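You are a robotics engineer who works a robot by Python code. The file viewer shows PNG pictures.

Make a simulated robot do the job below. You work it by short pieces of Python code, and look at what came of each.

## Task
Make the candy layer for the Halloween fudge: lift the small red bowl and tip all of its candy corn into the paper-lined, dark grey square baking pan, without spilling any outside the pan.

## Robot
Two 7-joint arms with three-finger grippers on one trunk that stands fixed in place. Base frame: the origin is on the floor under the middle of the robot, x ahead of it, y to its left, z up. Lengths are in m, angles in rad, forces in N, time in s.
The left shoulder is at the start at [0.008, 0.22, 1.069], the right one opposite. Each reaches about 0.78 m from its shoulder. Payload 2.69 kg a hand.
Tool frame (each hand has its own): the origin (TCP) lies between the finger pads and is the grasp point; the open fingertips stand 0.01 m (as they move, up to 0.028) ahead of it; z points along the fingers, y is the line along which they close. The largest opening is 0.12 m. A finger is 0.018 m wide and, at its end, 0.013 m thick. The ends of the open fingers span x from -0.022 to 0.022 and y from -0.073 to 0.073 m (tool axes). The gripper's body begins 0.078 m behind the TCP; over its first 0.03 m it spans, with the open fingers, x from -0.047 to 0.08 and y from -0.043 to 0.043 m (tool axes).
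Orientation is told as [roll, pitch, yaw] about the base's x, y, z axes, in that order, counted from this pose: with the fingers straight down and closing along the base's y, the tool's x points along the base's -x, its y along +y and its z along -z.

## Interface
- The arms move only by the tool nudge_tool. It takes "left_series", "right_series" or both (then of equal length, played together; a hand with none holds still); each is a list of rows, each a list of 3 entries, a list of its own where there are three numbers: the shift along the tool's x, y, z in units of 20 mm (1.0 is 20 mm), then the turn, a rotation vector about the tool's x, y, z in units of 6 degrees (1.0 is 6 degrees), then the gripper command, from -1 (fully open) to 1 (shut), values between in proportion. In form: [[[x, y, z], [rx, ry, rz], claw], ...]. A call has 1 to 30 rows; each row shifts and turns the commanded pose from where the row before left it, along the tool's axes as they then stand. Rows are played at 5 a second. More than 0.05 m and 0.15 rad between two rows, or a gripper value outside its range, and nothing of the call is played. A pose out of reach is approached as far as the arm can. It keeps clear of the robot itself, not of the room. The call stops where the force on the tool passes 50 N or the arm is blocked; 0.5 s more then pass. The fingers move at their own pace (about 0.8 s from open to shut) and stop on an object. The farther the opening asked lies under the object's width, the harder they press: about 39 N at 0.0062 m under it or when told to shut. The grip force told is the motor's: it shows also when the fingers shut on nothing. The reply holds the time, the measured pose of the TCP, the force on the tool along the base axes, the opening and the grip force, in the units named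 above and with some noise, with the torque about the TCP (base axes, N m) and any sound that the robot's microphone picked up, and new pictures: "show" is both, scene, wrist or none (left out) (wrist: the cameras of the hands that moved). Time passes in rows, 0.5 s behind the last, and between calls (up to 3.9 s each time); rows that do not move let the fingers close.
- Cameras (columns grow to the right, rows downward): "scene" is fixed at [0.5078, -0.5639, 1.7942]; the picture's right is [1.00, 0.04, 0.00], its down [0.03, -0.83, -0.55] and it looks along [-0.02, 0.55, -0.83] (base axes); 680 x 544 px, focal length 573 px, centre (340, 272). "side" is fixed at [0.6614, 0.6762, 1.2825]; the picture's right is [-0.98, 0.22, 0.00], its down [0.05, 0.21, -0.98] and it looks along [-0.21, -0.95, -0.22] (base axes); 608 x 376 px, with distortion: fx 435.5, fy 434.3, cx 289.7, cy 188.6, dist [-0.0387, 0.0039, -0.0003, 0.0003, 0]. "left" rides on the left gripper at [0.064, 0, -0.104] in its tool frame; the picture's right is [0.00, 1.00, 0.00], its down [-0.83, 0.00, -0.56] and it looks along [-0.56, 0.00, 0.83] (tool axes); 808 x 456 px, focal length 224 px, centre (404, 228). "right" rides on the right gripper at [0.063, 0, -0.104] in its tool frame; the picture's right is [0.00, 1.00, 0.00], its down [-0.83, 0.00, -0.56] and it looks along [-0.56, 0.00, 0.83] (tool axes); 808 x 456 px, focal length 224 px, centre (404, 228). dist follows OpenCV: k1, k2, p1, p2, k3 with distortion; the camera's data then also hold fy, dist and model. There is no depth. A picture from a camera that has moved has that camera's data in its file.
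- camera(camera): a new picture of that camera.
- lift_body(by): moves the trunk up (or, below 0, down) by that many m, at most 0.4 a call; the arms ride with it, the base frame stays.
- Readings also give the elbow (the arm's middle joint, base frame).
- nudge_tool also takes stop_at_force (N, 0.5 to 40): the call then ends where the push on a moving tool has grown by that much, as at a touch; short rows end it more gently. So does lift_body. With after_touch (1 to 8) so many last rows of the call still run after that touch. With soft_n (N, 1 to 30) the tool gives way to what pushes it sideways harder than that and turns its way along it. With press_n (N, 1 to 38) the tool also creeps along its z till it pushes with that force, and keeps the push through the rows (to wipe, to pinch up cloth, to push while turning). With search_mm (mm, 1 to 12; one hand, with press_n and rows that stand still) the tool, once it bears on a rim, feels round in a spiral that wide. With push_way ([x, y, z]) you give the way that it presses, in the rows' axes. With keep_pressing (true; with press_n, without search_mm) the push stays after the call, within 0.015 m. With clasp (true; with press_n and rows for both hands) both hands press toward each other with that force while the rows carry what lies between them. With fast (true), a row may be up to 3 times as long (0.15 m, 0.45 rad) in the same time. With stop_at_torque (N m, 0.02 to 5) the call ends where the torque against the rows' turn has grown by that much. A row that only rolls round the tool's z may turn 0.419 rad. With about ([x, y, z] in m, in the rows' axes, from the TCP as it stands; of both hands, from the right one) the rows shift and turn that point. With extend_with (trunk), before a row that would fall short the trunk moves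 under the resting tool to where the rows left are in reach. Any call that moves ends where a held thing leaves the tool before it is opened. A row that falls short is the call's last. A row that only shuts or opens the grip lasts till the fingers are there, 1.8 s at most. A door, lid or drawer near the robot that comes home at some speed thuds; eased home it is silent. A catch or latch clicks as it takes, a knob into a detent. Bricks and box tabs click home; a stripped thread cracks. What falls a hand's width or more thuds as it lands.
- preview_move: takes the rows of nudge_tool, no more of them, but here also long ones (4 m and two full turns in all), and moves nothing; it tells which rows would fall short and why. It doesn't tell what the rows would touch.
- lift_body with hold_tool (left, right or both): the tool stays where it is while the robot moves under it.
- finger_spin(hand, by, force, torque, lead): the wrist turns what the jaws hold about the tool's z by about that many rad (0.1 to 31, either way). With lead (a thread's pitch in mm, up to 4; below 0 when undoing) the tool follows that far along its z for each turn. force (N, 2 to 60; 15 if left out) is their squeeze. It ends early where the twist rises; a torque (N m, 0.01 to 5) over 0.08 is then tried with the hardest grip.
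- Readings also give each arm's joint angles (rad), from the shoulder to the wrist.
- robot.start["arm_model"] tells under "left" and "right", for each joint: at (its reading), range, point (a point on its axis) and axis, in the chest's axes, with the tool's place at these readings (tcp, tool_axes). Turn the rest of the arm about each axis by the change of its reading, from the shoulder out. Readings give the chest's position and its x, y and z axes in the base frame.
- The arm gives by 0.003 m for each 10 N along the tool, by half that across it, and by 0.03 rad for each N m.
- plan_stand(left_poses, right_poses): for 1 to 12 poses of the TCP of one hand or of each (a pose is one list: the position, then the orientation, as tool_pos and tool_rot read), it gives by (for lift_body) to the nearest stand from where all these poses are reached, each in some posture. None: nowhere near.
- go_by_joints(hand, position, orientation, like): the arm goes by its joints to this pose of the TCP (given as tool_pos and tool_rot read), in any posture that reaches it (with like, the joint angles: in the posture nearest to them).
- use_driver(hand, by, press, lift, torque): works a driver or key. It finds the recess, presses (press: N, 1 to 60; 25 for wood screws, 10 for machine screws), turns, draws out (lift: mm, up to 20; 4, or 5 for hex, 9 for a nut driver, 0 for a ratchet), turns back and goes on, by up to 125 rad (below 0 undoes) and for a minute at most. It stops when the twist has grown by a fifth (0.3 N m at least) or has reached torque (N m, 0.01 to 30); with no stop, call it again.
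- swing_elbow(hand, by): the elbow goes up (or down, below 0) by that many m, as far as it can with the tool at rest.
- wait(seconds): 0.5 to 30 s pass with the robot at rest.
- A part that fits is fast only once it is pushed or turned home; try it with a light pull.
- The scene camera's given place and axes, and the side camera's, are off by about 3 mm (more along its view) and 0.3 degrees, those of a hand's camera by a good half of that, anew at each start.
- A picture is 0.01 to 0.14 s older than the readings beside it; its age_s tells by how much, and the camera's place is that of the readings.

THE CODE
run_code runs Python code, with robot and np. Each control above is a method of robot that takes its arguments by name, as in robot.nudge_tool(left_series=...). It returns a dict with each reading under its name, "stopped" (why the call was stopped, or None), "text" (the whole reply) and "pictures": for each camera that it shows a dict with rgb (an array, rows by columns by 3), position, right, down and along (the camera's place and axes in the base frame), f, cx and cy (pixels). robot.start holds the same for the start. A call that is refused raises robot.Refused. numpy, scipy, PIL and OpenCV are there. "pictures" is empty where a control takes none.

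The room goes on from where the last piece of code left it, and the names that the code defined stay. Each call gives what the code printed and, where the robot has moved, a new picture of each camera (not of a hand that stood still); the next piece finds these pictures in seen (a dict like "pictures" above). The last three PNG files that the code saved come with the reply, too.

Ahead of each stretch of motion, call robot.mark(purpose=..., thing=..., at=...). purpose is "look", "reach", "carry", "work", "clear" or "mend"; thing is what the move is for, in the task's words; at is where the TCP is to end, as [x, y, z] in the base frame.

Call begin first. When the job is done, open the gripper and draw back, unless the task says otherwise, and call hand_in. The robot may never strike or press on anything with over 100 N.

Request:
begin()

```text
The code runs in /workdir/runs/start0.
t: 0.0
left_tool_pos: [0.2788, 0.0428, 1.2115]
left_tool_rot: [-0.003, -0.001, 0.0]
left_wrist_force: [-0.6, 0.6, 0.6]
left_wrist_torque: [0.05, -0.01, 0.0]
left_grip_width: 0.1202
left_finger_force: 0.1
left_joint angles: [2.738, 0.227, 1.45, 1.264, -0.641, -1.944, 1.164]
left_elbow: [0.1653, 0.2594, 1.3086]
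right_tool_pos: [0.2983, -0.1725, 1.2116]
right_tool_rot: [0.001, 0.0, 0.001]
right_wrist_force: [0.7, -0.8, -0.1]
right_wrist_torque: [0.01, -0.03, -0.03]
right_grip_width: 0.1201
right_finger_force: 0.0
right_joint angles: [2.812, 0.538, 1.279, 1.391, -0.702, -2.011, 0.916]
right_elbow: [0.1377, -0.3468, 1.2988]
trunk travel left (down, up): [-0.431, 0.007]
chest position: [-0.0114, -0.0008, 1.0727]
chest axes: [[0.9866, -0.0002, -0.1632], [0.0002, 1.0, 0.0], [0.1632, 0.0, 0.9866]]
at 0 s; pictures: scene, right, left, side
```

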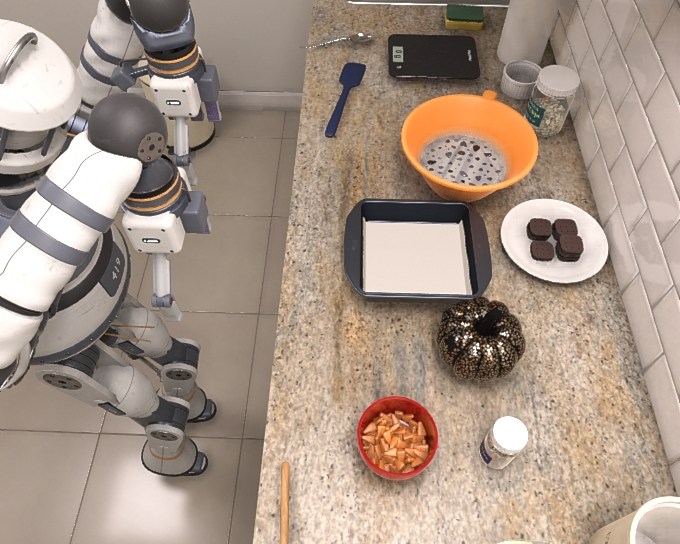

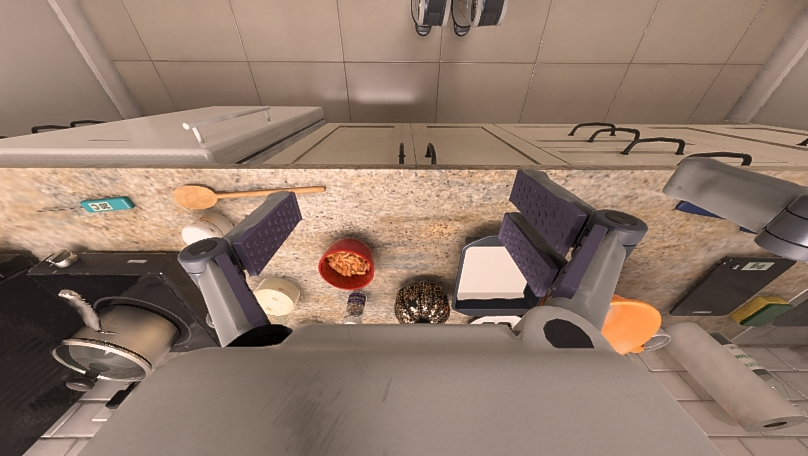

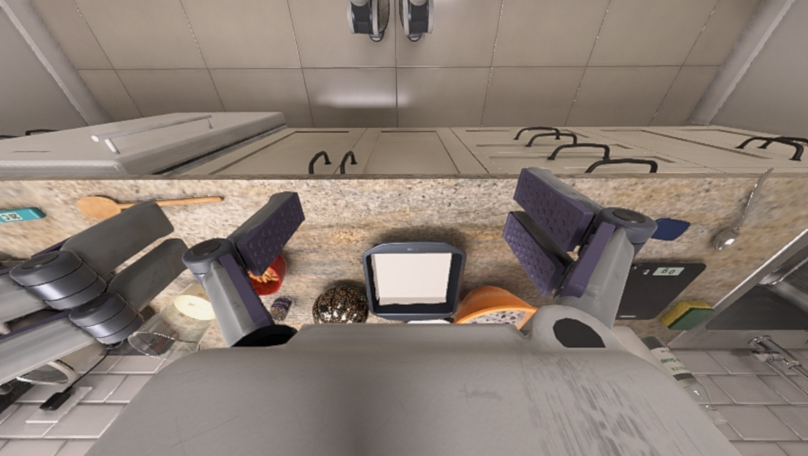

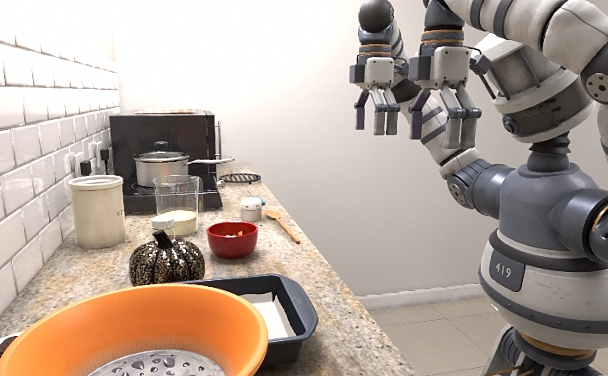

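```python
import json
from PIL import Image
S=robot.start
for k,v in S.items():
    if k not in('pictures','text'): print(k,v)
P=S['pictures']
for k,p in P.items():
    print(k,{a:b for a,b in p.items() if a!='rgb'})
def crop(p,box,s,name):
    im=Image.fromarray(np.asarray(p['rgb']).astype(np.uint8)).crop(box)
    im=im.resize((im.width*s,im.height*s),Image.BICUBIC); im.save(name)
crop(P['scene'],(340,380,460,500),8,'a.png')
crop(P['side'],(190,200,280,275),10,'b.png')
crop(P['right'],(300,220,400,310),10,'c.png')
```

```text
stopped None
t 0.0
left_tool_pos [0.2788, 0.0428, 1.2115]
left_tool_rot [-0.003, -0.001, 0.0]
left_wrist_force [-0.6, 0.6, 0.6]
left_wrist_torque [0.05, -0.01, 0.0]
left_grip_width 0.1202
left_finger_force 0.1
left_joint angles [2.738, 0.227, 1.45, 1.264, -0.641, -1.944, 1.164]
left_elbow [0.1653, 0.2594, 1.3086]
right_tool_pos [0.2983, -0.1725, 1.2116]
right_tool_rot [0.001, 0.0, 0.001]
right_wrist_force [0.7, -0.8, -0.1]
right_wrist_torque [0.01, -0.03, -0.03]
right_grip_width 0.1201
right_finger_force 0.0
right_joint angles [2.812, 0.538, 1.279, 1.391, -0.702, -2.011, 0.916]
right_elbow [0.1377, -0.3468, 1.2988]
trunk travel left (down, up) [-0.431, 0.007]
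chest position [-0.0114, -0.0008, 1.0727]
chest axes [[0.9866, -0.0002, -0.1632], [0.0002, 1.0, 0.0], [0.1632, 0.0, 0.9866]]
arm_model {'left': {'at': [2.73895, 0.22654, 1.45089, 1.26344, -0.64019, -1.94482, 1.16431], 'range': [[-1.15192, 2.96706], [-0.40143, 2.56563], [-2.56563, 2.56563], [0.03491, 2.51327], [-2.86234, 2.86234], [-2.00713, 2.00713], [-3.00197, 3.00197]], 'point': [[0.02, 0.1542, 0.0], [0.02, 0.2202, 0.0], [0.0534, 0.2398, 0.0783], [0.1368, 0.2582, 0.2655], [0.1715, 0.1991, 0.3247], [0.227, 0.0429, 0.4018], [0.2361, 0.0429, 0.3476]], 'axis': [[0.0, -1.0, 0.0], [-0.92, 0.0, 0.3919], [-0.3819, -0.2246, -0.8965], [0.9029, 0.1165, -0.4138], [-0.3036, 0.8542, -0.422], [-0.9059, -0.3961, -0.15], [-0.164, 0.0014, 0.9865]], 'slides': [False, False, False, False, False, False, False], 'tcp': [0.2632, 0.0426, 0.1844], 'tool_axes': [[-0.9865, -0.0008, -0.164], [-0.0006, 1.0, -0.0015], [0.164, -0.0014, -0.9865]]}, 'right': {'at': [2.81103, 0.53739, 1.2788, 1.39103, -0.70197, -2.00992, 0.91612], 'range': [[-1.15192, 2.96706], [-0.40143, 2.56563], [-2.56563, 2.56563], [0.03491, 2.51327], [-2.86234, 2.86234], [-2.00713, 2.00713], [-3.00197, 3.00197]], 'point': [[0.02, -0.1542, 0.0], [0.02, -0.2202, 0.0], [0.0444, -0.265, 0.071], [0.1134, -0.346, 0.2471], [0.1598, -0.3027, 0.3117], [0.2465, -0.1715, 0.4048], [0.2555, -0.1715, 0.3506]], 'axis': [[0.0, -1.0, 0.0], [0.9459, 0.0, -0.3246], [0.2788, -0.512, 0.8125], [-0.858, 0.2473, 0.4502], [0.4744, 0.7178, 0.5097], [0.7824, -0.6091, 0.1297], [0.1635, 0.0, -0.9865]], 'slides': [False, False, False, False, False, False, False], 'tcp': [0.2825, -0.1715, 0.1874], 'tool_axes': [[-0.9865, 0.0003, -0.1635], [0.0003, 1.0, 0.0], [0.1635, 0.0, -0.9865]]}}
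scene {'position': array([ 0.5078, -0.5639,  1.7942]), 'right': array([0.9993, 0.0386, 0.    ]), 'down': array([ 0.0321, -0.8316, -0.5544]), 'along': array([-0.0214,  0.554 , -0.8322]), 'f': 572.9, 'cx': 340.0, 'cy': 272.0, 'age_s': 0.091}
right {'position': array([ 0.2349, -0.1718,  1.3144]), 'right': array([-0.0048,  1.    , -0.0021]), 'down': array([0.8308, 0.0051, 0.5564]), 'along': array([ 0.5564,  0.001 , -0.8308]), 'f': 224.1, 'cx': 404.0, 'cy': 228.0, 'age_s': 0.017}
left {'position': array([0.2135, 0.0436, 1.3156]), 'right': array([ 0.0042,  1.    , -0.0011]), 'down': array([ 0.8305, -0.0029,  0.5571]), 'along': array([ 0.5571, -0.0032, -0.8305]), 'f': 224.1, 'cx': 404.0, 'cy': 228.0, 'age_s': 0.019}
side {'position': array([0.6614, 0.6762, 1.2825]), 'right': array([-0.9761,  0.2172,  0.    ]), 'down': array([ 0.0469,  0.2106, -0.9765]), 'along': array([-0.2121, -0.9531, -0.2157]), 'f': 435.5, 'cx': 289.7, 'cy': 188.6, 'fy': 434.3, 'dist': array([-0.0387,  0.0039, -0.0003,  0.0003,  0.    ]), 'model': 'radial', 'age_s': 0.062}
at 0 s; pictures: a.png, b.png, c.png
```

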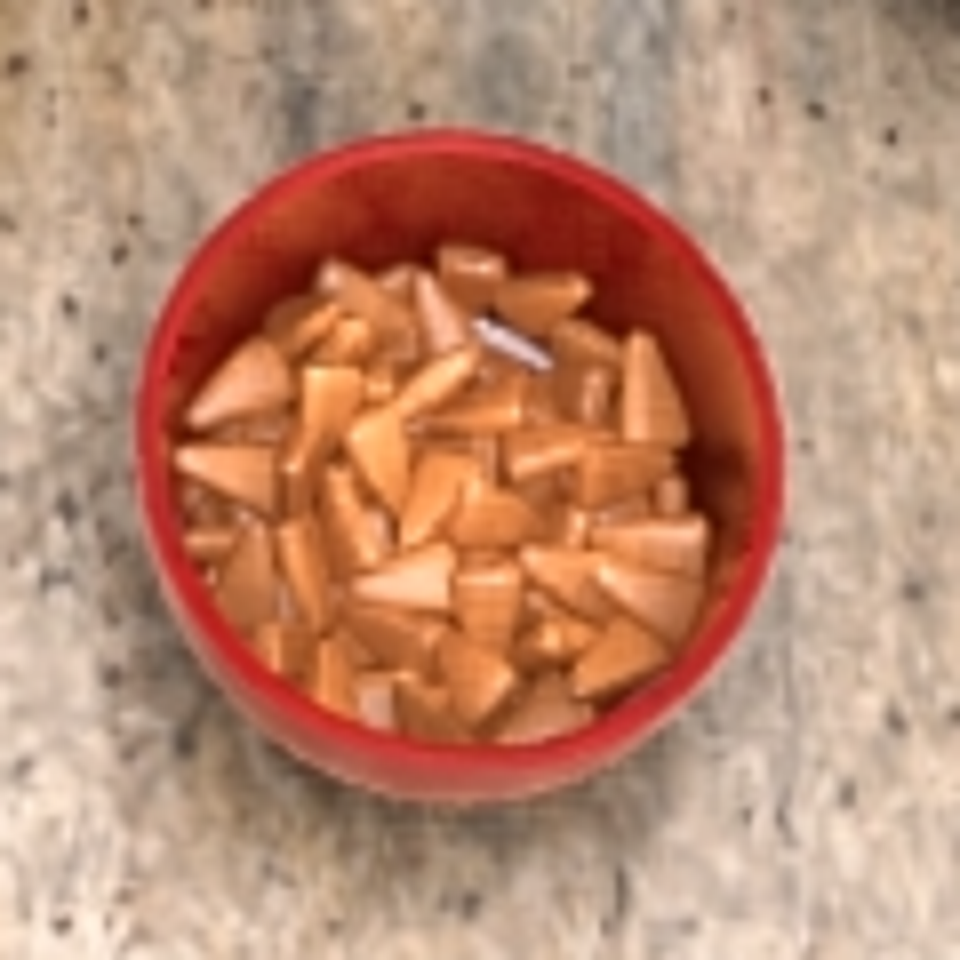

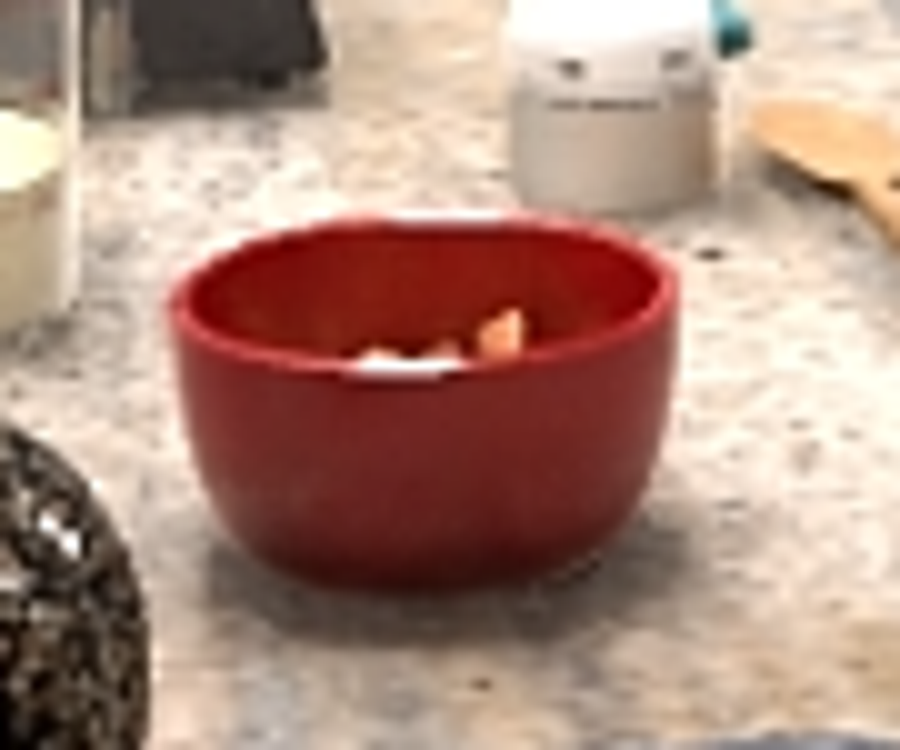

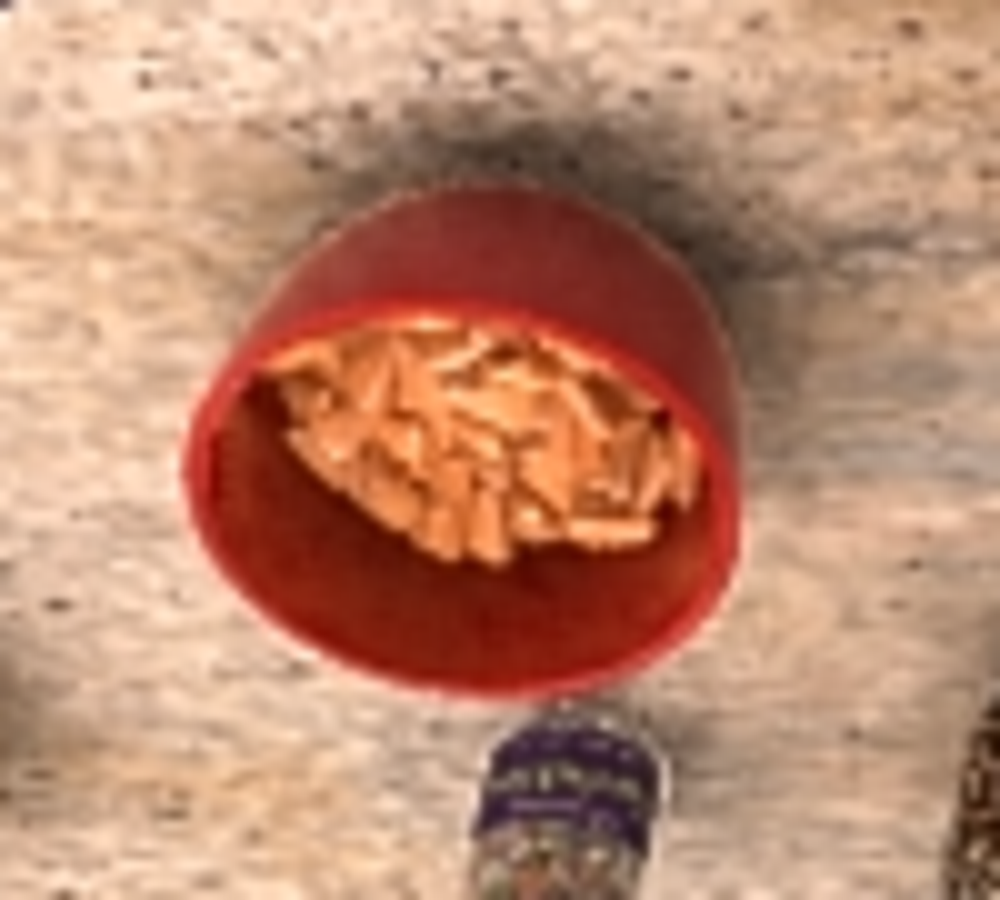

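```python
import cv2
from scipy.optimize import least_squares
from scipy.spatial.transform import Rotation as Rot
def proj(p,X):
    X=np.atleast_2d(X)-p['position']
    x=X@p['right']/(X@p['along']); y=X@p['down']/(X@p['along'])
    if 'dist' in p:
        k1,k2,p1,p2,k3=p['dist']; r2=x*x+y*y; s=1+k1*r2+k2*r2**2+k3*r2**3
        x,y=x*s+2*p1*x*y+p2*(r2+2*x*x), y*s+p1*(r2+2*y*y)+2*p2*x*y
    return np.stack([p['f']*x+p['cx'],p.get('fy',p['f'])*y+p['cy']],-1)
def ray(p,uv):
    x=(uv[0]-p['cx'])/p['f']; y=(uv[1]-p['cy'])/p.get('fy',p['f'])
    if 'dist' in p:
        x,y=cv2.undistortPoints(np.array([[[x,y]]],float),np.eye(3),np.array(p['dist']))[0,0]
    d=p['along']+x*p['right']+y*p['down']; return d/np.linalg.norm(d)
def onz(p,uv,z):
    d=ray(p,uv); return p['position']+d*(z-p['position'][2])/d[2]
def tri(obs):
    A=np.zeros((3,3));b=np.zeros(3)
    for p,uv in obs:
        d=ray(p,uv);M=np.eye(3)-np.outer(d,d);A+=M;b+=M@p['position']
    X=np.linalg.solve(A,b)
    return X,[np.round(proj(p,X)[0]-uv,1) for p,uv in obs]
rim={'scene':np.array([(135,440),(450,127),(787,450),(220,225),(690,230),(470,768),(250,682),(700,675)])/8+[340,380],
'side':np.array([(168,305),(682,285),(430,211),(410,376),(270,236),(600,228),(250,362),(600,350)])/10+[190,200],
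'right':np.array([(182,470),(500,700),(742,520),(300,645),(660,655),(440,298),(280,330),(640,360)])/10+[300,220]}
th=np.linspace(0,2*np.pi,1441)
def circ(c,r): return np.stack([c[0]+r*np.cos(th),c[1]+r*np.sin(th),c[2]+0*th],-1)
def res(q):
    o=[]
    for k,pts in rim.items():
        for u in pts:
            uv=proj(P[k],circ(q[:3],q[3])); o.append(np.min(np.linalg.norm(uv-u,axis=1)))
    return o
r=least_squares(res,[0.58,-0.29,0.92,0.055],diff_step=1e-4);print(r.x,np.round(r.fun,1))
crop(P['scene'],(330,185,540,390),5,'a.png')
crop(P['side'],(110,210,340,376),5,'b.png')
crop(P['left'],(300,225,490,335),6,'c.png')
```

```text
[ 0.58022646 -0.29537795  0.97017234  0.05910946] [0.6 0.3 0.7 1.2 0.5 0.1 0.3 0.2 0.5 0.  1.6 0.7 1.3 1.2 0.6 0.6 0.9 1.1
 0.9 1.3 0.9 1.3 0.6 1.8]
at 0 s; pictures: a.png, b.png, c.png
```

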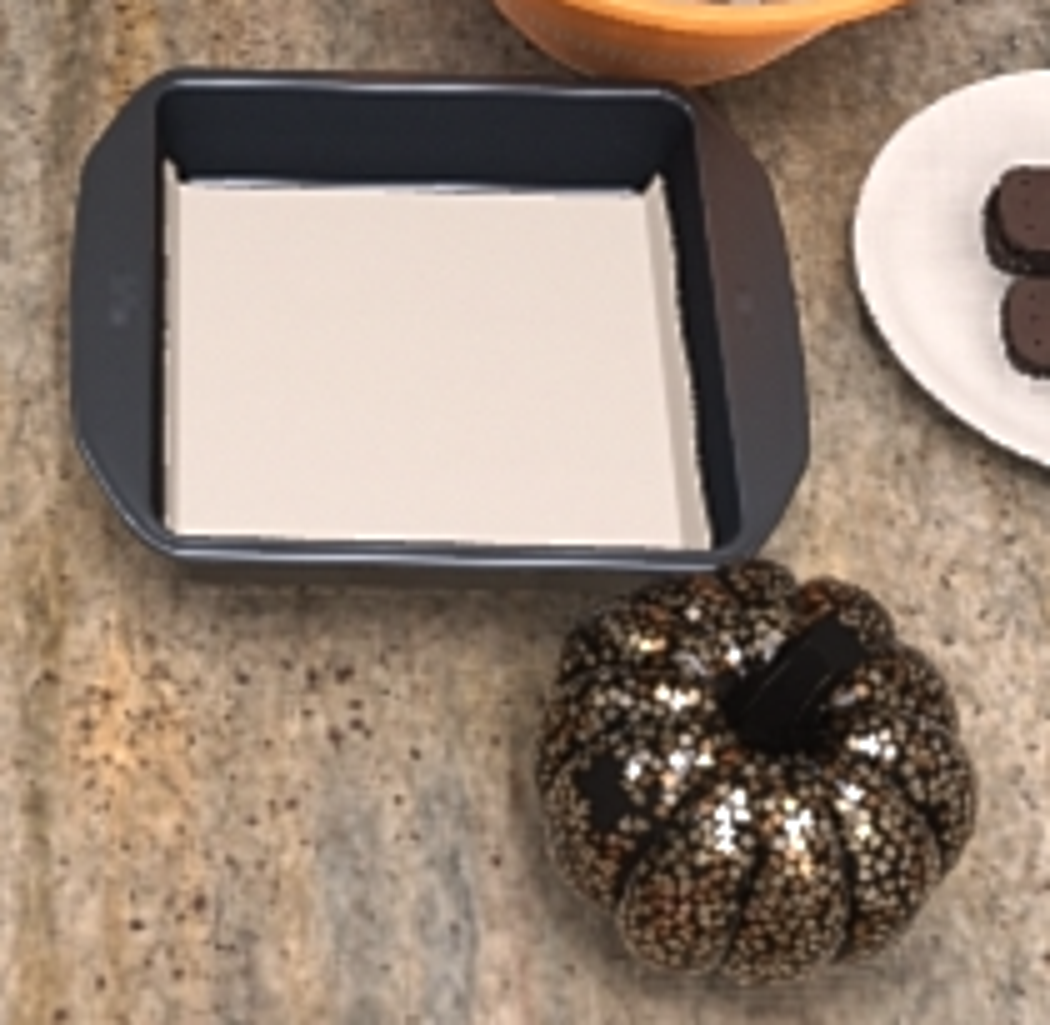

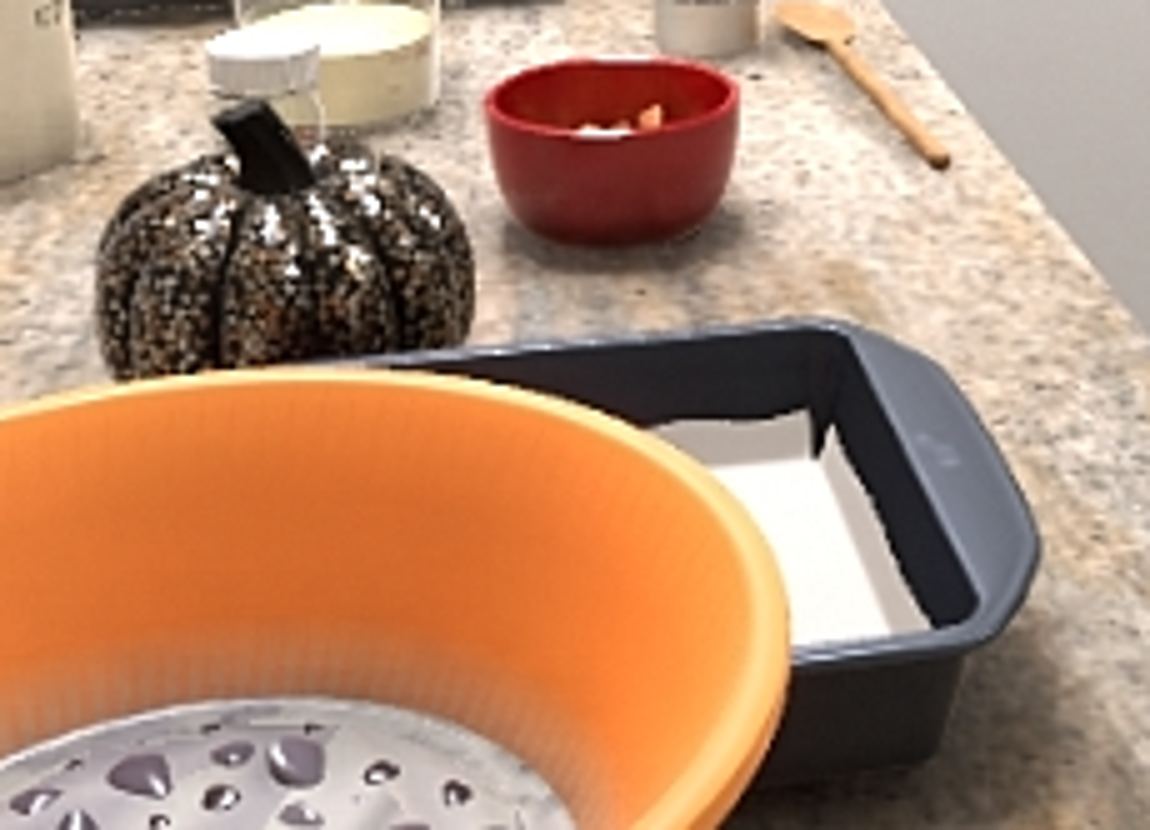

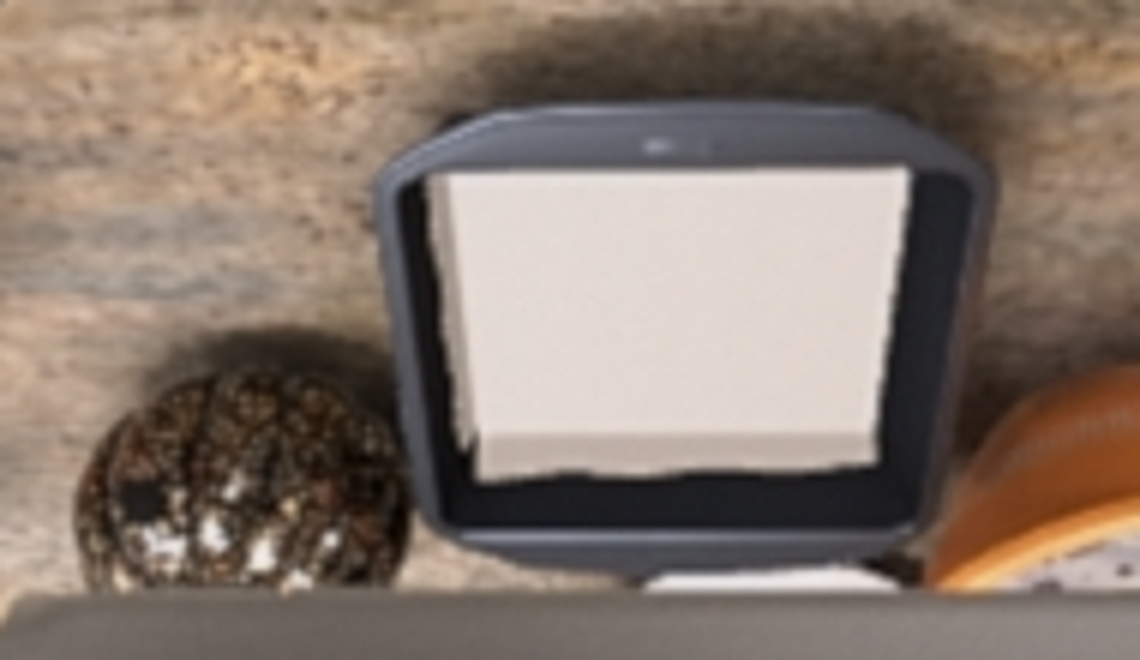

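```python
sc=lambda u,v:(P['scene'],np.array([u,v])/5+[330,185])
sd=lambda u,v:(P['side'],np.array([u,v])/5+[110,210])
lf=lambda u,v:(P['left'],np.array([u,v])/6+[300,225])
print('pan near right',tri([sc(150,545),sd(845,328),lf(392,175)]))
print('pan near left',tri([sc(157,85),sd(990,628),lf(980,168)]))
print('pan far right',tri([sc(745,558),lf(445,530)]))
print('pan far left',tri([sc(690,92),lf(920,528)]))
print('paper floor near right',tri([sc(180,535),sd(815,458)]))
print('paper floor far right',tri([sc(682,548),lf(478,435)]))
print('logo',tri([sc(120,300),sd(935,450),lf(675,147)]))
print('stem',tri([sc(835,635),sd(240,110)]))
print('spoon end',tri([(P['scene'],np.array([286,463])),sd(940,160),(P['right'],np.array([326,189]))]))
print('jar top',tri([(P['scene'],np.array([510,433])),sd(262,45)]))
for z in (0.90,0.91):
  print('edge',[onz(P['scene'],uv,z).round(3) for uv in [(254,540),(280,290),(311,20)]],[onz(P['right'],uv,z).round(3) for uv in [(200,167),(500,168)]],[onz(P['side'],uv,z).round(3) for uv in [(340,277),(412,372)]])
print('colander',[onz(P['scene'],uv,1.03).round(3) for uv in [(402,135),(537,145),(470,191),(465,94)]])
print('colander s',[onz(P['side'],uv,1.03).round(3) for uv in [(160,284),(268,335)]])
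crop(P['right'],(160,140,680,360),3,'a.png')
crop(P['side'],(330,0,510,180),6,'b.png')
crop(P['scene'],(80,60,240,340),4,'c.png')
```

```text
pan near right (array([ 0.52164239, -0.04434849,  0.9551508 ]), [array([-0.3, -2.5]), array([-0.4,  1.9]), array([-2.3,  0.2])])
pan near left (array([0.52003141, 0.16144789, 0.95579092]), [array([-0.4, -1.9]), array([0.9, 2.2]), array([-2.2,  0.7])])
pan far right (array([ 0.72936303, -0.03958509,  0.94787763]), [array([ 0.8, -1.3]), array([-0.6, -0.8])])
pan far left (array([0.72728764, 0.16936786, 0.94921863]), [array([ 0.4, -1. ]), array([-0.6, -0.6])])
paper floor near right (array([ 0.53485501, -0.02310643,  0.91950346]), [array([0.7, 0.1]), array([ 0.7, -0.1])])
paper floor far right (array([ 0.71151673, -0.02287481,  0.91655179]), [array([-1. ,  1.5]), array([0.8, 1. ])])
logo (array([0.50971427, 0.05634265, 0.95640007]), [array([ 0.2, -1.2]), array([1.1, 1.5]), array([-1.5,  0.7])])
stem (array([ 0.73165381, -0.12037404,  1.03183588]), [array([ 0.6, -0.1]), array([0.5, 0.1])])
spoon end (array([ 0.41601768, -0.32567441,  0.91485817]), [array([-0.6, -1.4]), array([0.5, 1.1]), array([-1.7,  1.4])])
jar top (array([ 0.73582703, -0.29895914,  1.00547477]), [array([ 0.9, -0.1]), array([0.5, 0.1])])
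edge [array([ 0.38 , -0.433,  0.9  ]), array([ 0.376, -0.013,  0.9  ]), array([0.377, 0.831, 0.9  ])] [array([ 0.376, -0.557,  0.9  ]), array([0.375, 0.009, 0.9  ])] [array([ 0.371, -0.14 ,  0.9  ]), array([0.378, 0.191, 0.9  ])]
edge [array([ 0.381, -0.435,  0.91 ]), array([ 0.378, -0.019,  0.91 ]), array([0.378, 0.816, 0.91 ])] [array([ 0.373, -0.547,  0.91 ]), array([0.372, 0.005, 0.91 ])] [array([ 0.378, -0.118,  0.91 ]), array([0.385, 0.204, 0.91 ])]
colander [array([0.594, 0.263, 1.03 ]), array([0.847, 0.246, 1.03 ]), array([0.711, 0.126, 1.03 ]), array([0.724, 0.387, 1.03 ])]
colander s [array([0.714, 0.108, 1.03 ]), array([0.593, 0.264, 1.03 ])]
at 0 s; pictures: a.png, b.png, c.png
```

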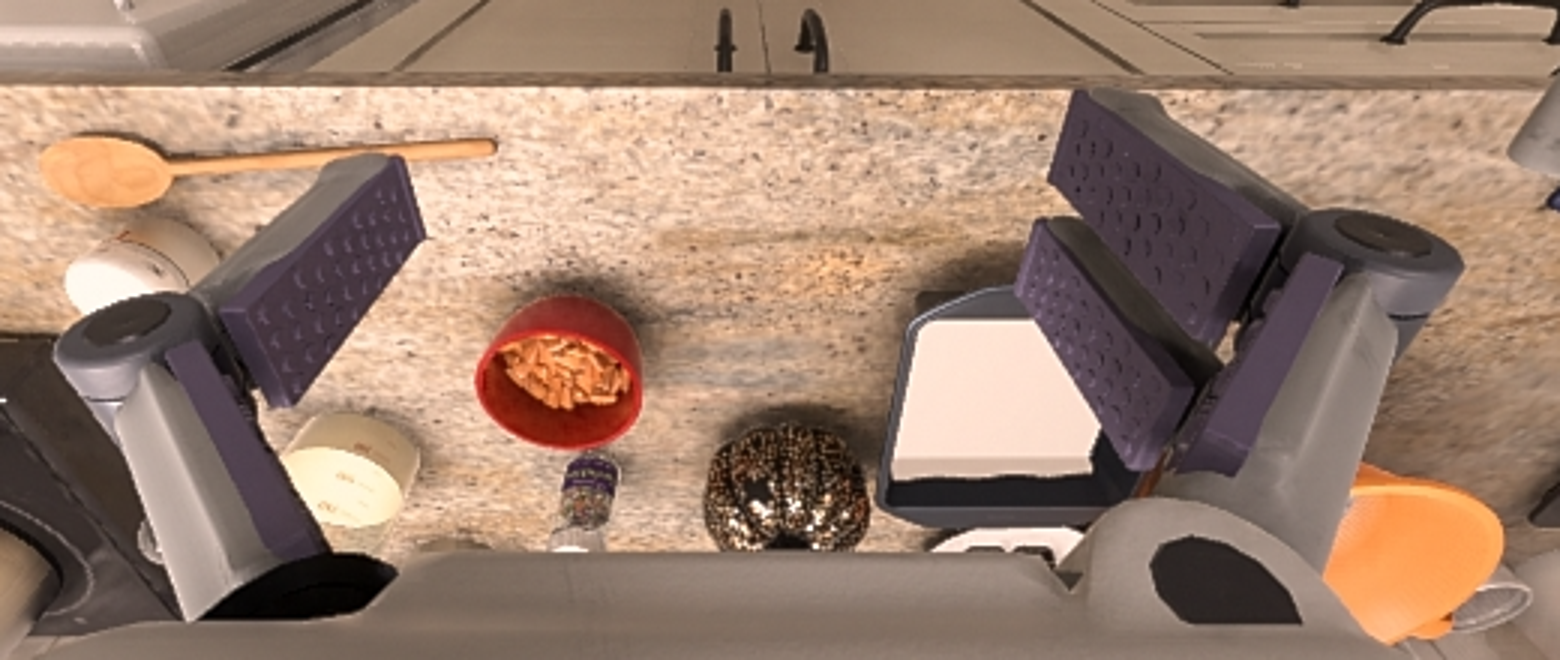

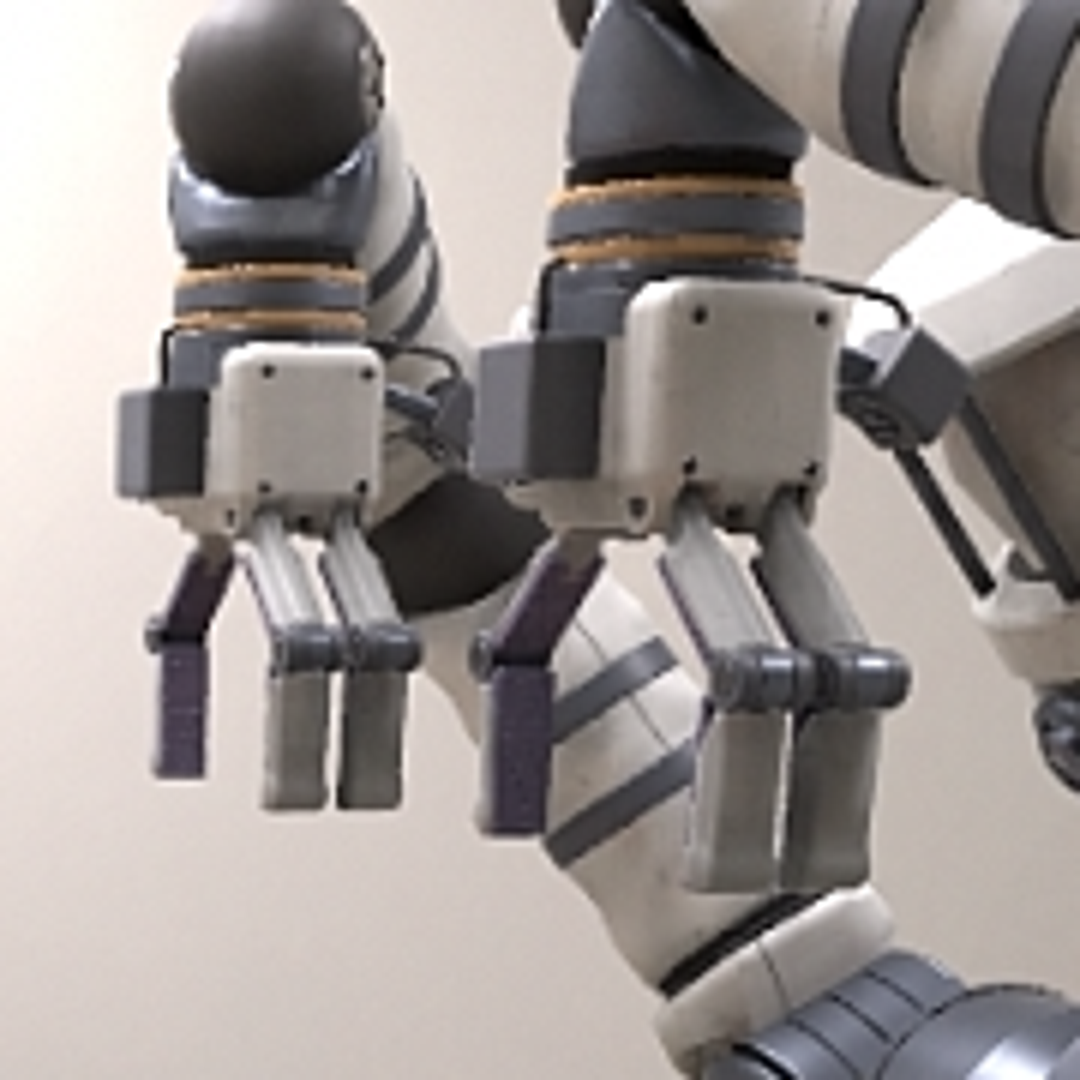

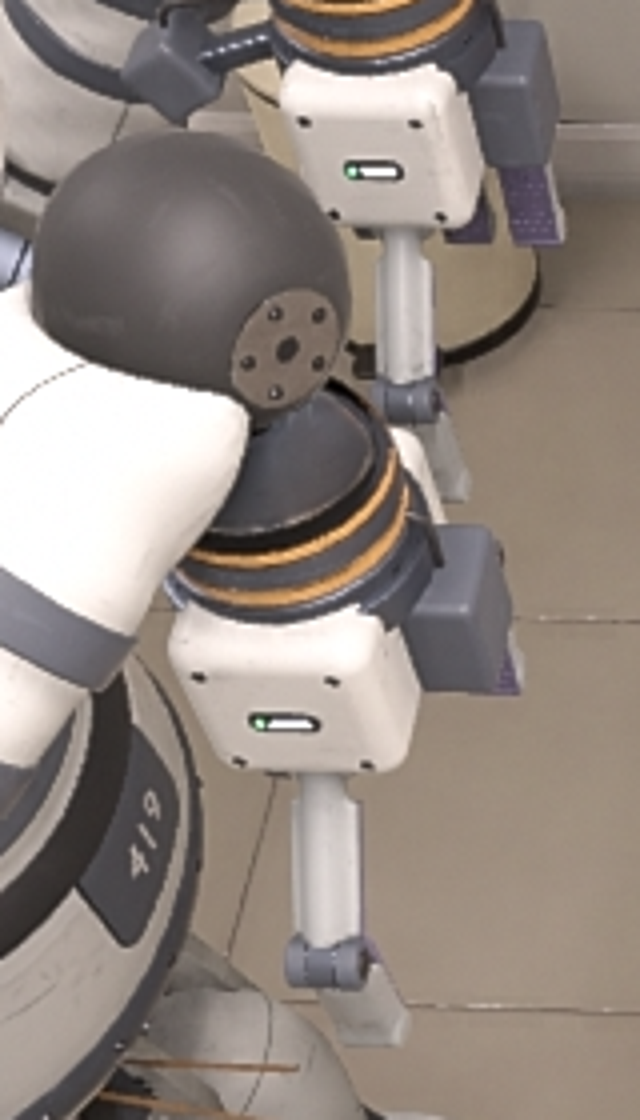

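```python
# colander rim
rimc={'scene':np.array([(401.5,135),(538,147),(465,93.5),(470,192),(420,172),(520,176),(420,105),(515,112)]),
'side':np.array([(290,367),(790,640),(600,410),(100,388),(720,500)])/5+[110,210]}
def res2(q):
    return [np.min(np.linalg.norm(proj(P[k],circ(q[:3],q[3]))-u,axis=1)) for k,pts in rimc.items() for u in pts]
r2=least_squares(res2,[0.72,0.25,1.03,0.13],diff_step=1e-4);print('colander',r2.x,np.round(r2.fun,1))
# averaged pictures of the fixed cameras
def avg(cam,n=6):
    ims=[robot.camera(camera=cam)['pictures'][cam] for _ in range(n)]
    p=dict(ims[0]);p['rgb']=np.mean([np.asarray(i['rgb'],float) for i in ims],0);return p
A={k:avg(k) for k in('scene','side','right')}
def outline(p,box):
    s=8
    im=cv2.resize(p['rgb'][box[1]:box[3],box[0]:box[2]].astype(np.float32),None,fx=s,fy=s,interpolation=cv2.INTER_CUBIC)
    m=((im[...,1]+1)/(im[...,0]+1)<0.62).astype(np.uint8)
    m=cv2.morphologyEx(m,cv2.MORPH_OPEN,np.ones((5,5),np.uint8))
    cs,_=cv2.findContours(m,cv2.RETR_EXTERNAL,cv2.CHAIN_APPROX_NONE);c=max(cs,key=cv2.contourArea)[:,0]
    return (c+0.5)/s+box[:2]
OL={'scene':outline(A['scene'],(350,390,445,485)),'side':outline(A['side'],(200,215,264,265)),'right':outline(A['right'],(312,232,380,292))}
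ang=np.linspace(0,2*np.pi,48,endpoint=False);D=np.stack([np.cos(ang),np.sin(ang)],1)
hs=np.array([0,0.01,0.02,0.03,0.04,0.05,0.057,0.062])
def res3(q):
    pts=np.vstack([circ([q[0],q[1],q[2]-h],r)[::8] for h,r in zip(hs,q[3:11])]);o=[]
    for i,k in enumerate(OL):
        uv=proj(A[k],pts)+q[11+2*i:13+2*i]
        o+=list((uv@D.T).max(0)-(OL[k]@D.T).max(0))
    o+=list(q[11:]*0.3)+list(np.diff(q[3:11],2)*100)
    return o
r3=least_squares(res3,[0.58,-0.295,0.97,0.059,0.058,0.057,0.055,0.052,0.046,0.04,0.03]+[0]*6,loss='soft_l1',f_scale=0.3)
print(r3.x.round(4),np.std(r3.fun))
# arm model
AM=S['arm_model']['right'];q0=np.array(AM['at']);rng=np.array(AM['range'])
def fk(q,cp=np.array(S['chest position']),ca=np.array(S['chest axes']).T):
    R=np.eye(3);t=np.zeros(3);pts=[];axs=[]
    for i in range(7):
        a=np.array(AM['axis'][i]);a/=np.linalg.norm(a);p=np.array(AM['point'][i])
        pts.append(cp+ca@(R@p+t));axs.append(ca@R@a)
        Ri=Rot.from_rotvec(a*(q[i]-q0[i])).as_matrix()
        t=R@(p-Ri@p)+t;R=R@Ri
    return cp+ca@(R@np.array(AM['tcp'])+t),ca@R@np.array(AM['tool_axes']).T,np.array(pts),np.array(axs)
print(fk(q0))
```

```text
colander [0.71936558 0.24970742 1.03569611 0.12676274] [0.1 0.3 1.5 2.1 1.1 2.3 0.8 0.6 1.1 0.1 0.6 1.  3.1]
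[ 5.812e-01 -2.946e-01  9.721e-01  5.710e-02  5.970e-02  5.830e-02
  5.680e-02  5.480e-02  5.270e-02  4.410e-02  3.410e-02  7.000e-04
  4.000e-04 -1.000e-04 -1.700e-03  1.100e-03 -1.700e-03] 0.7645625704205312
(array([ 0.29786388, -0.1723565 ,  1.21148484]), array([[-9.9996404e-01,  4.9598000e-04,  3.1230000e-04],
       [ 4.9730000e-04,  9.9999994e-01, -3.2700000e-05],
       [-3.1230000e-04, -4.8960000e-05, -9.9996410e-01]]), array([[ 0.00830116, -0.155004  ,  1.069436  ],
       [ 0.00828796, -0.221004  ,  1.069436  ],
       [ 0.04393924, -0.26580888,  1.13550252],
       [ 0.14073796, -0.34682268,  1.29798198],
       [ 0.19706758, -0.30353196,  1.35414386],
       [ 0.29782596, -0.1723493 ,  1.43184688],
       [ 0.29785992, -0.1723511 ,  1.37690436]]), array([[-2.00000000e-04, -1.00000000e+00,  0.00000000e+00],
       [ 8.80209744e-01, -1.89171301e-04, -4.74599416e-01],
       [ 4.07555630e-01, -5.12048159e-01,  7.56101116e-01],
       [-7.72980186e-01,  2.47471435e-01,  5.84192532e-01],
       [ 5.51345853e-01,  7.17674157e-01,  4.25429585e-01],
       [ 7.92971107e-01, -6.09264199e-01,  2.74343476e-04],
       [ 3.12313352e-04, -3.27013980e-05, -1.00000685e+00]]))
at 0 s; pictures: none, as the robot has not moved
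```

```python
d2r=np.pi/180
R0=np.diag([-1.,1,-1])
def rv(v): return Rot.from_rotvec(np.array(v,float)).as_matrix()
def Rz(a): return rv([0,0,a])
def rpy2R(r): return Rot.from_euler('xyz',r).as_matrix()@R0
def R2rpy(R): return Rot.from_matrix(R@R0.T).as_euler('xyz')
def ik(p,R,qi,w=0.002):
    def f(q):
        a,b,_,_=fk(q)
        return np.r_[(a-p)*5,Rot.from_matrix(b@R.T).as_rotvec(),w*(q-qi)]
    r=least_squares(f,np.clip(qi,rng[:,0]+1e-3,rng[:,1]-1e-3),bounds=(rng[:,0],rng[:,1]))
    return r.x,np.linalg.norm(r.fun[:6])
C=np.array([0.5805,-0.295,0.970]);RB=0.059
def grasp(psi,al,lean=6*d2r,dh=0.0,ds=0.0,C=C):
    z=np.array([np.sin(al),0,-np.cos(al)]);y=np.array([0,-1.,0]);x=np.cross(y,z)
    R=rv([lean,0,0])@np.stack([x,y,z],1)
    p=np.array([ds,-(RB-0.004)-dh*np.tan(lean),dh])
    return C+Rz(psi)@p,Rz(psi)@R
def pourpose(pg,Rg,lip,yaw,head,tilt):
    # bowl yawed by yaw, then tipped toward heading 'head' about its lip
    d=np.array([np.cos(head),np.sin(head),0]);T=rv(np.cross([0,0,1],d)*tilt)
    Rb=T@Rz(yaw);c=lip-T@d*RB
    return c+Rb@(pg-C),Rb@Rg,c,Rb
pg,Rg=grasp(5*d2r,48*d2r)
print(pg,Rg.round(2),R2rpy(Rg))
ps=np.array(S['right_tool_pos']);Rs=rpy2R(S['right_tool_rot'])
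w=Rot.from_matrix(Rs.T@Rg).as_rotvec();print(w,np.linalg.norm(w))
for ww in (w,w*(1-2*np.pi/np.linalg.norm(w))):
    q=q0.copy();print('dir',ww.round(2))
    for s in np.linspace(0,1,21)[1:]:
        q,e=ik(ps+(pg-ps)*s,Rs@rv(ww*s),q)
        if round(s*20)%4==0: print(round(s,2),q.round(2),round(e,3),fk(q)[2][3].round(2))
    p1,R1,_,_=pourpose(pg,Rg,np.array([0.62,0.05,1.05]),20*d2r,100*d2r,0)
    for s in np.linspace(0,1,6): q,e=ik(pg+(p1-pg)*s,Rz(20*d2r*s)@Rg,q)
    for t in range(0,131,10):
        p,R,c,Rb=pourpose(pg,Rg,np.array([0.62,0.05,max(0.97,1.05-t*0.001)]),20*d2r,100*d2r,t*d2r)
        q,e=ik(p,R,q);print(t,q.round(2),round(e,3),'el',fk(q)[2][3].round(2),'wr',fk(q)[2][5].round(2),p.round(3))
```

```text
[ 0.58529357 -0.34979071  0.97      ] [[ 0.67  0.09  0.73]
 [-0.02 -0.99  0.13]
 [ 0.74 -0.1  -0.67]] [-0.15580277  0.83169437  3.11328584]
[-1.25381155  0.20131819  2.83350201] 3.105045258995932
dir [-1.25  0.2   2.83]
0.2 [ 2.74  0.73  1.13  1.43 -0.71 -1.76  1.28] 0.0 [ 0.14 -0.4   1.26]
0.4 [ 2.7   0.9   0.99  1.49 -0.75 -1.46  1.67] 0.0 [ 0.14 -0.43  1.22]
0.6 [ 2.66  1.03  0.86  1.56 -0.83 -1.1   2.11] 0.0 [ 0.12 -0.46  1.19]
0.8 [ 2.63  1.02  0.67  1.59 -0.97 -0.7   2.68] 0.0 [ 0.13 -0.46  1.19]
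1.0 [ 2.62  0.63  0.17  1.51 -0.46 -0.2   3.  ] 0.0 [ 0.18 -0.39  1.24]
0 [ 2.37  0.07  0.52  0.94 -0.24 -0.55  2.99] 0.0 el [ 0.26 -0.23  1.22] wr [ 0.51 -0.14  1.2 ] [ 0.653 -0.058  1.05 ]
10 [ 2.42 -0.05  0.4   0.89 -0.25 -0.61  3.  ] 0.0 el [ 0.25 -0.2   1.23] wr [ 0.51 -0.11  1.21] [ 0.653 -0.056  1.059]
20 [ 2.44 -0.17  0.28  0.83 -0.24 -0.67  3.  ] 0.0 el [ 0.24 -0.16  1.23] wr [ 0.5  -0.08  1.23] [ 0.652 -0.051  1.068]
30 [ 2.43 -0.29  0.16  0.75 -0.24 -0.74  3.  ] 0.0 el [ 0.24 -0.13  1.23] wr [ 0.49 -0.05  1.23] [ 0.651 -0.043  1.076]
40 [ 2.4  -0.4   0.05  0.64 -0.28 -0.84  3.  ] 0.002 el [ 0.24 -0.11  1.21] wr [ 0.49 -0.01  1.23] [ 0.649 -0.032  1.082]
50 [ 2.06 -0.4   1.42  0.14 -1.92 -1.24  2.98] 0.019 el [ 0.25 -0.08  1.15] wr [0.49 0.03 1.23] [ 0.647 -0.019  1.086]
60 [ 1.99 -0.4   1.78  0.28 -2.47 -1.34  3.  ] 0.013 el [ 0.26 -0.08  1.14] wr [0.47 0.06 1.21] [ 0.644 -0.003  1.087]
70 [ 1.94 -0.4   1.76  0.41 -2.62 -1.41  3.  ] 0.056 el [ 0.26 -0.08  1.13] wr [0.46 0.09 1.19] [0.641 0.015 1.085]
80 [ 1.91 -0.4   1.65  0.51 -2.68 -1.45  3.  ] 0.107 el [ 0.26 -0.08  1.12] wr [0.44 0.11 1.16] [0.637 0.033 1.08 ]
90 [ 1.89 -0.4   1.57  0.6  -2.76 -1.49  2.97] 0.165 el [ 0.26 -0.08  1.11] wr [0.43 0.13 1.13] [0.634 0.052 1.082]
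100 [ 1.85 -0.4   1.52  0.67 -2.86 -1.52  2.91] 0.222 el [ 0.26 -0.08  1.1 ] wr [0.42 0.14 1.11] [0.631 0.072 1.08 ]
110 [ 1.86 -0.4   1.38  0.74 -2.86 -1.53  2.87] 0.276 el [ 0.26 -0.08  1.1 ] wr [0.41 0.15 1.08] [0.627 0.09  1.075]
120 [ 1.86 -0.4   1.25  0.8  -2.86 -1.54  2.83] 0.329 el [ 0.26 -0.08  1.09] wr [0.4  0.15 1.06] [0.624 0.108 1.067]
130 [ 1.88 -0.4   1.12  0.86 -2.86 -1.53  2.78] 0.381 el [ 0.27 -0.08  1.09] wr [0.39 0.15 1.03] [0.622 0.123 1.056]
dir [ 1.28 -0.21 -2.9 ]
0.2 [ 2.69  0.55  1.27  1.49 -1.03 -1.97  0.27] 0.0 [ 0.17 -0.35  1.28]
0.4 [ 2.6   0.64  1.24  1.69 -1.37 -1.81 -0.3 ] 0.0 [ 0.18 -0.37  1.25]
0.6 [ 2.51  0.82  1.16  1.86 -1.71 -1.52 -0.87] 0.0 [ 0.17 -0.42  1.21]
0.8 [ 2.4   1.    1.07  1.85 -1.92 -1.1  -1.56] 0.0 [ 0.16 -0.45  1.17]
1.0 [ 2.19  1.04  1.07  1.51 -1.61 -0.68 -2.64] 0.0 [ 0.17 -0.46  1.13]
0 [ 2.09  0.28  1.33  0.94 -1.32 -0.82 -2.87] 0.0 el [ 0.28 -0.28  1.16] wr [ 0.51 -0.14  1.2 ] [ 0.653 -0.058  1.05 ]
10 [ 2.14  0.2   1.27  0.89 -1.38 -0.9  -2.88] 0.0 el [ 0.28 -0.25  1.18] wr [ 0.51 -0.11  1.21] [ 0.653 -0.056  1.059]
20 [ 2.18  0.11  1.21  0.83 -1.43 -0.98 -2.91] 0.0 el [ 0.28 -0.23  1.19] wr [ 0.5  -0.08  1.23] [ 0.652 -0.051  1.068]
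30 [ 2.21  0.    1.16  0.75 -1.48 -1.05 -2.95] 0.0 el [ 0.27 -0.2   1.19] wr [ 0.49 -0.05  1.23] [ 0.651 -0.043  1.076]
40 [ 2.2  -0.11  1.14  0.66 -1.57 -1.13 -3.  ] 0.002 el [ 0.27 -0.16  1.19] wr [ 0.49 -0.01  1.23] [ 0.649 -0.032  1.082]
50 [ 2.23 -0.22  1.    0.63 -1.57 -1.15 -3.  ] 0.028 el [ 0.26 -0.14  1.19] wr [0.48 0.03 1.22] [ 0.647 -0.019  1.086]
60 [ 2.24 -0.32  0.86  0.61 -1.57 -1.17 -3.  ] 0.058 el [ 0.25 -0.11  1.18] wr [0.46 0.06 1.2 ] [ 0.644 -0.003  1.087]
70 [ 2.22 -0.4   0.81  0.61 -1.66 -1.21 -3.  ] 0.092 el [ 0.25 -0.09  1.17] wr [0.45 0.09 1.18] [0.641 0.015 1.085]
80 [ 2.15 -0.4   0.95  0.67 -1.97 -1.31 -3.  ] 0.141 el [ 0.25 -0.09  1.16] wr [0.44 0.11 1.15] [0.637 0.033 1.08 ]
90 [ 2.13 -0.4   0.98  0.76 -2.16 -1.38 -3.  ] 0.21 el [ 0.25 -0.09  1.15] wr [0.42 0.12 1.12] [0.634 0.052 1.082]
100 [ 2.11 -0.4   0.97  0.85 -2.3  -1.42 -3.  ] 0.285 el [ 0.26 -0.09  1.15] wr [0.41 0.13 1.1 ] [0.631 0.072 1.08 ]
110 [ 2.09 -0.4   0.92  0.94 -2.42 -1.46 -3.  ] 0.363 el [ 0.26 -0.09  1.14] wr [0.4  0.13 1.07] [0.627 0.09  1.075]
120 [ 2.07 -0.4   0.86  1.01 -2.54 -1.48 -3.  ] 0.443 el [ 0.26 -0.09  1.14] wr [0.39 0.13 1.04] [0.624 0.108 1.067]
130 [ 2.04 -0.4   0.78  1.06 -2.66 -1.49 -3.  ] 0.522 el [ 0.26 -0.09  1.13] wr [0.39 0.12 1.  ] [0.622 0.123 1.056]
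at 0 s; pictures: none, as the robot has not moved
```

```python
def pour2(pg,Rg,psi,beta,tilt,hh,lip):
    # lip is the rim point at psi+beta of the standing bowl; hh = heading of the fingers
    d=np.array([np.cos(psi+beta),np.sin(psi+beta),0]);T=rv(np.cross([0,0,1],d)*tilt)
    z=T@Rg[:,2];Y=Rz(hh-np.arctan2(z[1],z[0]));Rb=Y@T
    c=lip-Rb@d*RB
    return c+Rb@(pg-C),Rb@Rg,c,Rb,Y@d
def rows_of(p,R,poses,claws):
    out=[]
    for (p2,R2),g in zip(poses,claws):
        out.append([(R.T@(p2-p)/0.02).tolist(),(Rot.from_matrix(R.T@R2).as_rotvec()/(6*d2r)).tolist(),float(g)]);p,R=p2,R2
    return out
psi=5*d2r;al=50*d2r
pg,Rg=grasp(psi,al)
w=Rot.from_matrix(Rs.T@Rg).as_rotvec()
q=q0.copy();poses=[]
for i,s in enumerate(np.linspace(0,1,21)[1:]):
    q,e=ik(ps+(pg-ps)*s,Rs@rv(w*s),q)
    if i%2==1: poses.append((ps+(pg-ps)*s,Rs@rv(w*s)))
print(w,q.round(2))
poses.append((pg+[0,0,0.06],Rg))
for t in range(0,131,10):
    p,R,c,Rb,d=pour2(pg,Rg,psi,60*d2r,t*d2r,20*d2r,np.array([0.62,0.05,max(0.97,1.05-t*0.001)]))
    poses.append((p,R))
    q,e=ik(p,R,q);print(t,q.round(2),round(e,3),'el',fk(q)[2][3].round(2),'wr',fk(q)[2][5].round(2),p.round(3),round(np.arctan2(d[1],d[0])/d2r))
r=robot.preview_move(right_series=rows_of(ps,Rs,poses,[-1]*len(poses)));print(r)
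```

```text
[-1.30399788  0.20242163  2.81318584] [ 2.62  0.64  0.16  1.54 -0.47 -0.14  3.  ]
0 [ 2.62 -0.11  0.22  1.31  0.17 -0.28  3.  ] 0.0 el [ 0.21 -0.18  1.28] wr [ 0.46 -0.12  1.19] [ 0.619 -0.06   1.05 ] 75
10 [ 2.53 -0.13  0.21  1.06  0.08 -0.53  2.89] 0.0 el [ 0.23 -0.18  1.26] wr [ 0.49 -0.11  1.21] [ 0.634 -0.058  1.059] 83
20 [ 2.37 -0.17  0.21  0.68  0.02 -0.8   2.72] 0.0 el [ 0.25 -0.17  1.22] wr [ 0.52 -0.1   1.23] [ 0.652 -0.049  1.066] 93
30 [ 2.15 -0.24  0.14  0.2   0.03 -1.05  2.48] 0.044 el [ 0.28 -0.15  1.16] wr [ 0.53 -0.08  1.24] [ 0.67  -0.033  1.073] 104
40 [ 2.14 -0.27  0.09  0.2   0.07 -1.    2.23] 0.107 el [ 0.28 -0.14  1.15] wr [ 0.52 -0.07  1.23] [ 0.681 -0.011  1.079] 117
50 [ 2.14 -0.31  0.06  0.2   0.09 -0.95  2.  ] 0.118 el [ 0.27 -0.13  1.15] wr [ 0.52 -0.05  1.23] [0.684 0.013 1.082] 128
60 [ 2.14 -0.35  0.04  0.2   0.09 -0.9   1.81] 0.078 el [ 0.27 -0.12  1.15] wr [ 0.51 -0.03  1.23] [0.678 0.035 1.082] 138
70 [ 2.19 -0.39  0.06  0.32  0.07 -0.79  1.66] 0.0 el [ 0.26 -0.11  1.16] wr [ 0.51 -0.01  1.22] [0.666 0.052 1.08 ] 146
80 [ 2.45 -0.4   0.17  0.86  0.04 -0.38  1.54] 0.0 el [ 0.23 -0.1   1.22] wr [0.48 0.   1.2 ] [0.649 0.065 1.075] 151
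90 [ 2.56 -0.4   0.25  1.12 -0.49 -0.1   1.92] 0.0 el [ 0.21 -0.1   1.25] wr [0.45 0.01 1.17] [0.631 0.075 1.077] 155
100 [ 2.62 -0.4   0.32  1.33  0.56  0.22  0.74] 0.0 el [ 0.2  -0.1   1.26] wr [0.42 0.01 1.15] [0.613 0.082 1.075] 158
110 [ 2.63 -0.4   0.39  1.48  0.4   0.5   0.77] 0.0 el [ 0.19 -0.1   1.26] wr [0.39 0.01 1.11] [0.595 0.088 1.07 ] 160
120 [ 2.59 -0.4   0.43  1.58  0.34  0.78  0.69] 0.0 el [ 0.2  -0.1   1.25] wr [0.37 0.02 1.08] [0.579 0.093 1.062] 161
130 [ 2.5  -0.4   0.47  1.62  0.29  1.04  0.56] 0.0 el [ 0.22 -0.1   1.23] wr [0.36 0.02 1.04] [0.564 0.098 1.052] 161
{'stopped': None, 'text': 'right hand would fall short: row 15, 16, 17, 18, 19, 25 (row 15: the arm is stretched; short by 0.011 m and 0.105 rad; another posture of the arm reaches the last pose; with extend_with the robot looks for a place from which the rows are in reach)', 'right hand would fall short': 'row 15, 16, 17, 18, 19, 25 (row 15: the arm is stretched; short by 0.011 m and 0.105 rad; another posture of the arm reaches the last pose; with extend_with the robot looks for a place from which the rows are in reach)', 'pictures': {}}
at 0 s; pictures: scene, side
```

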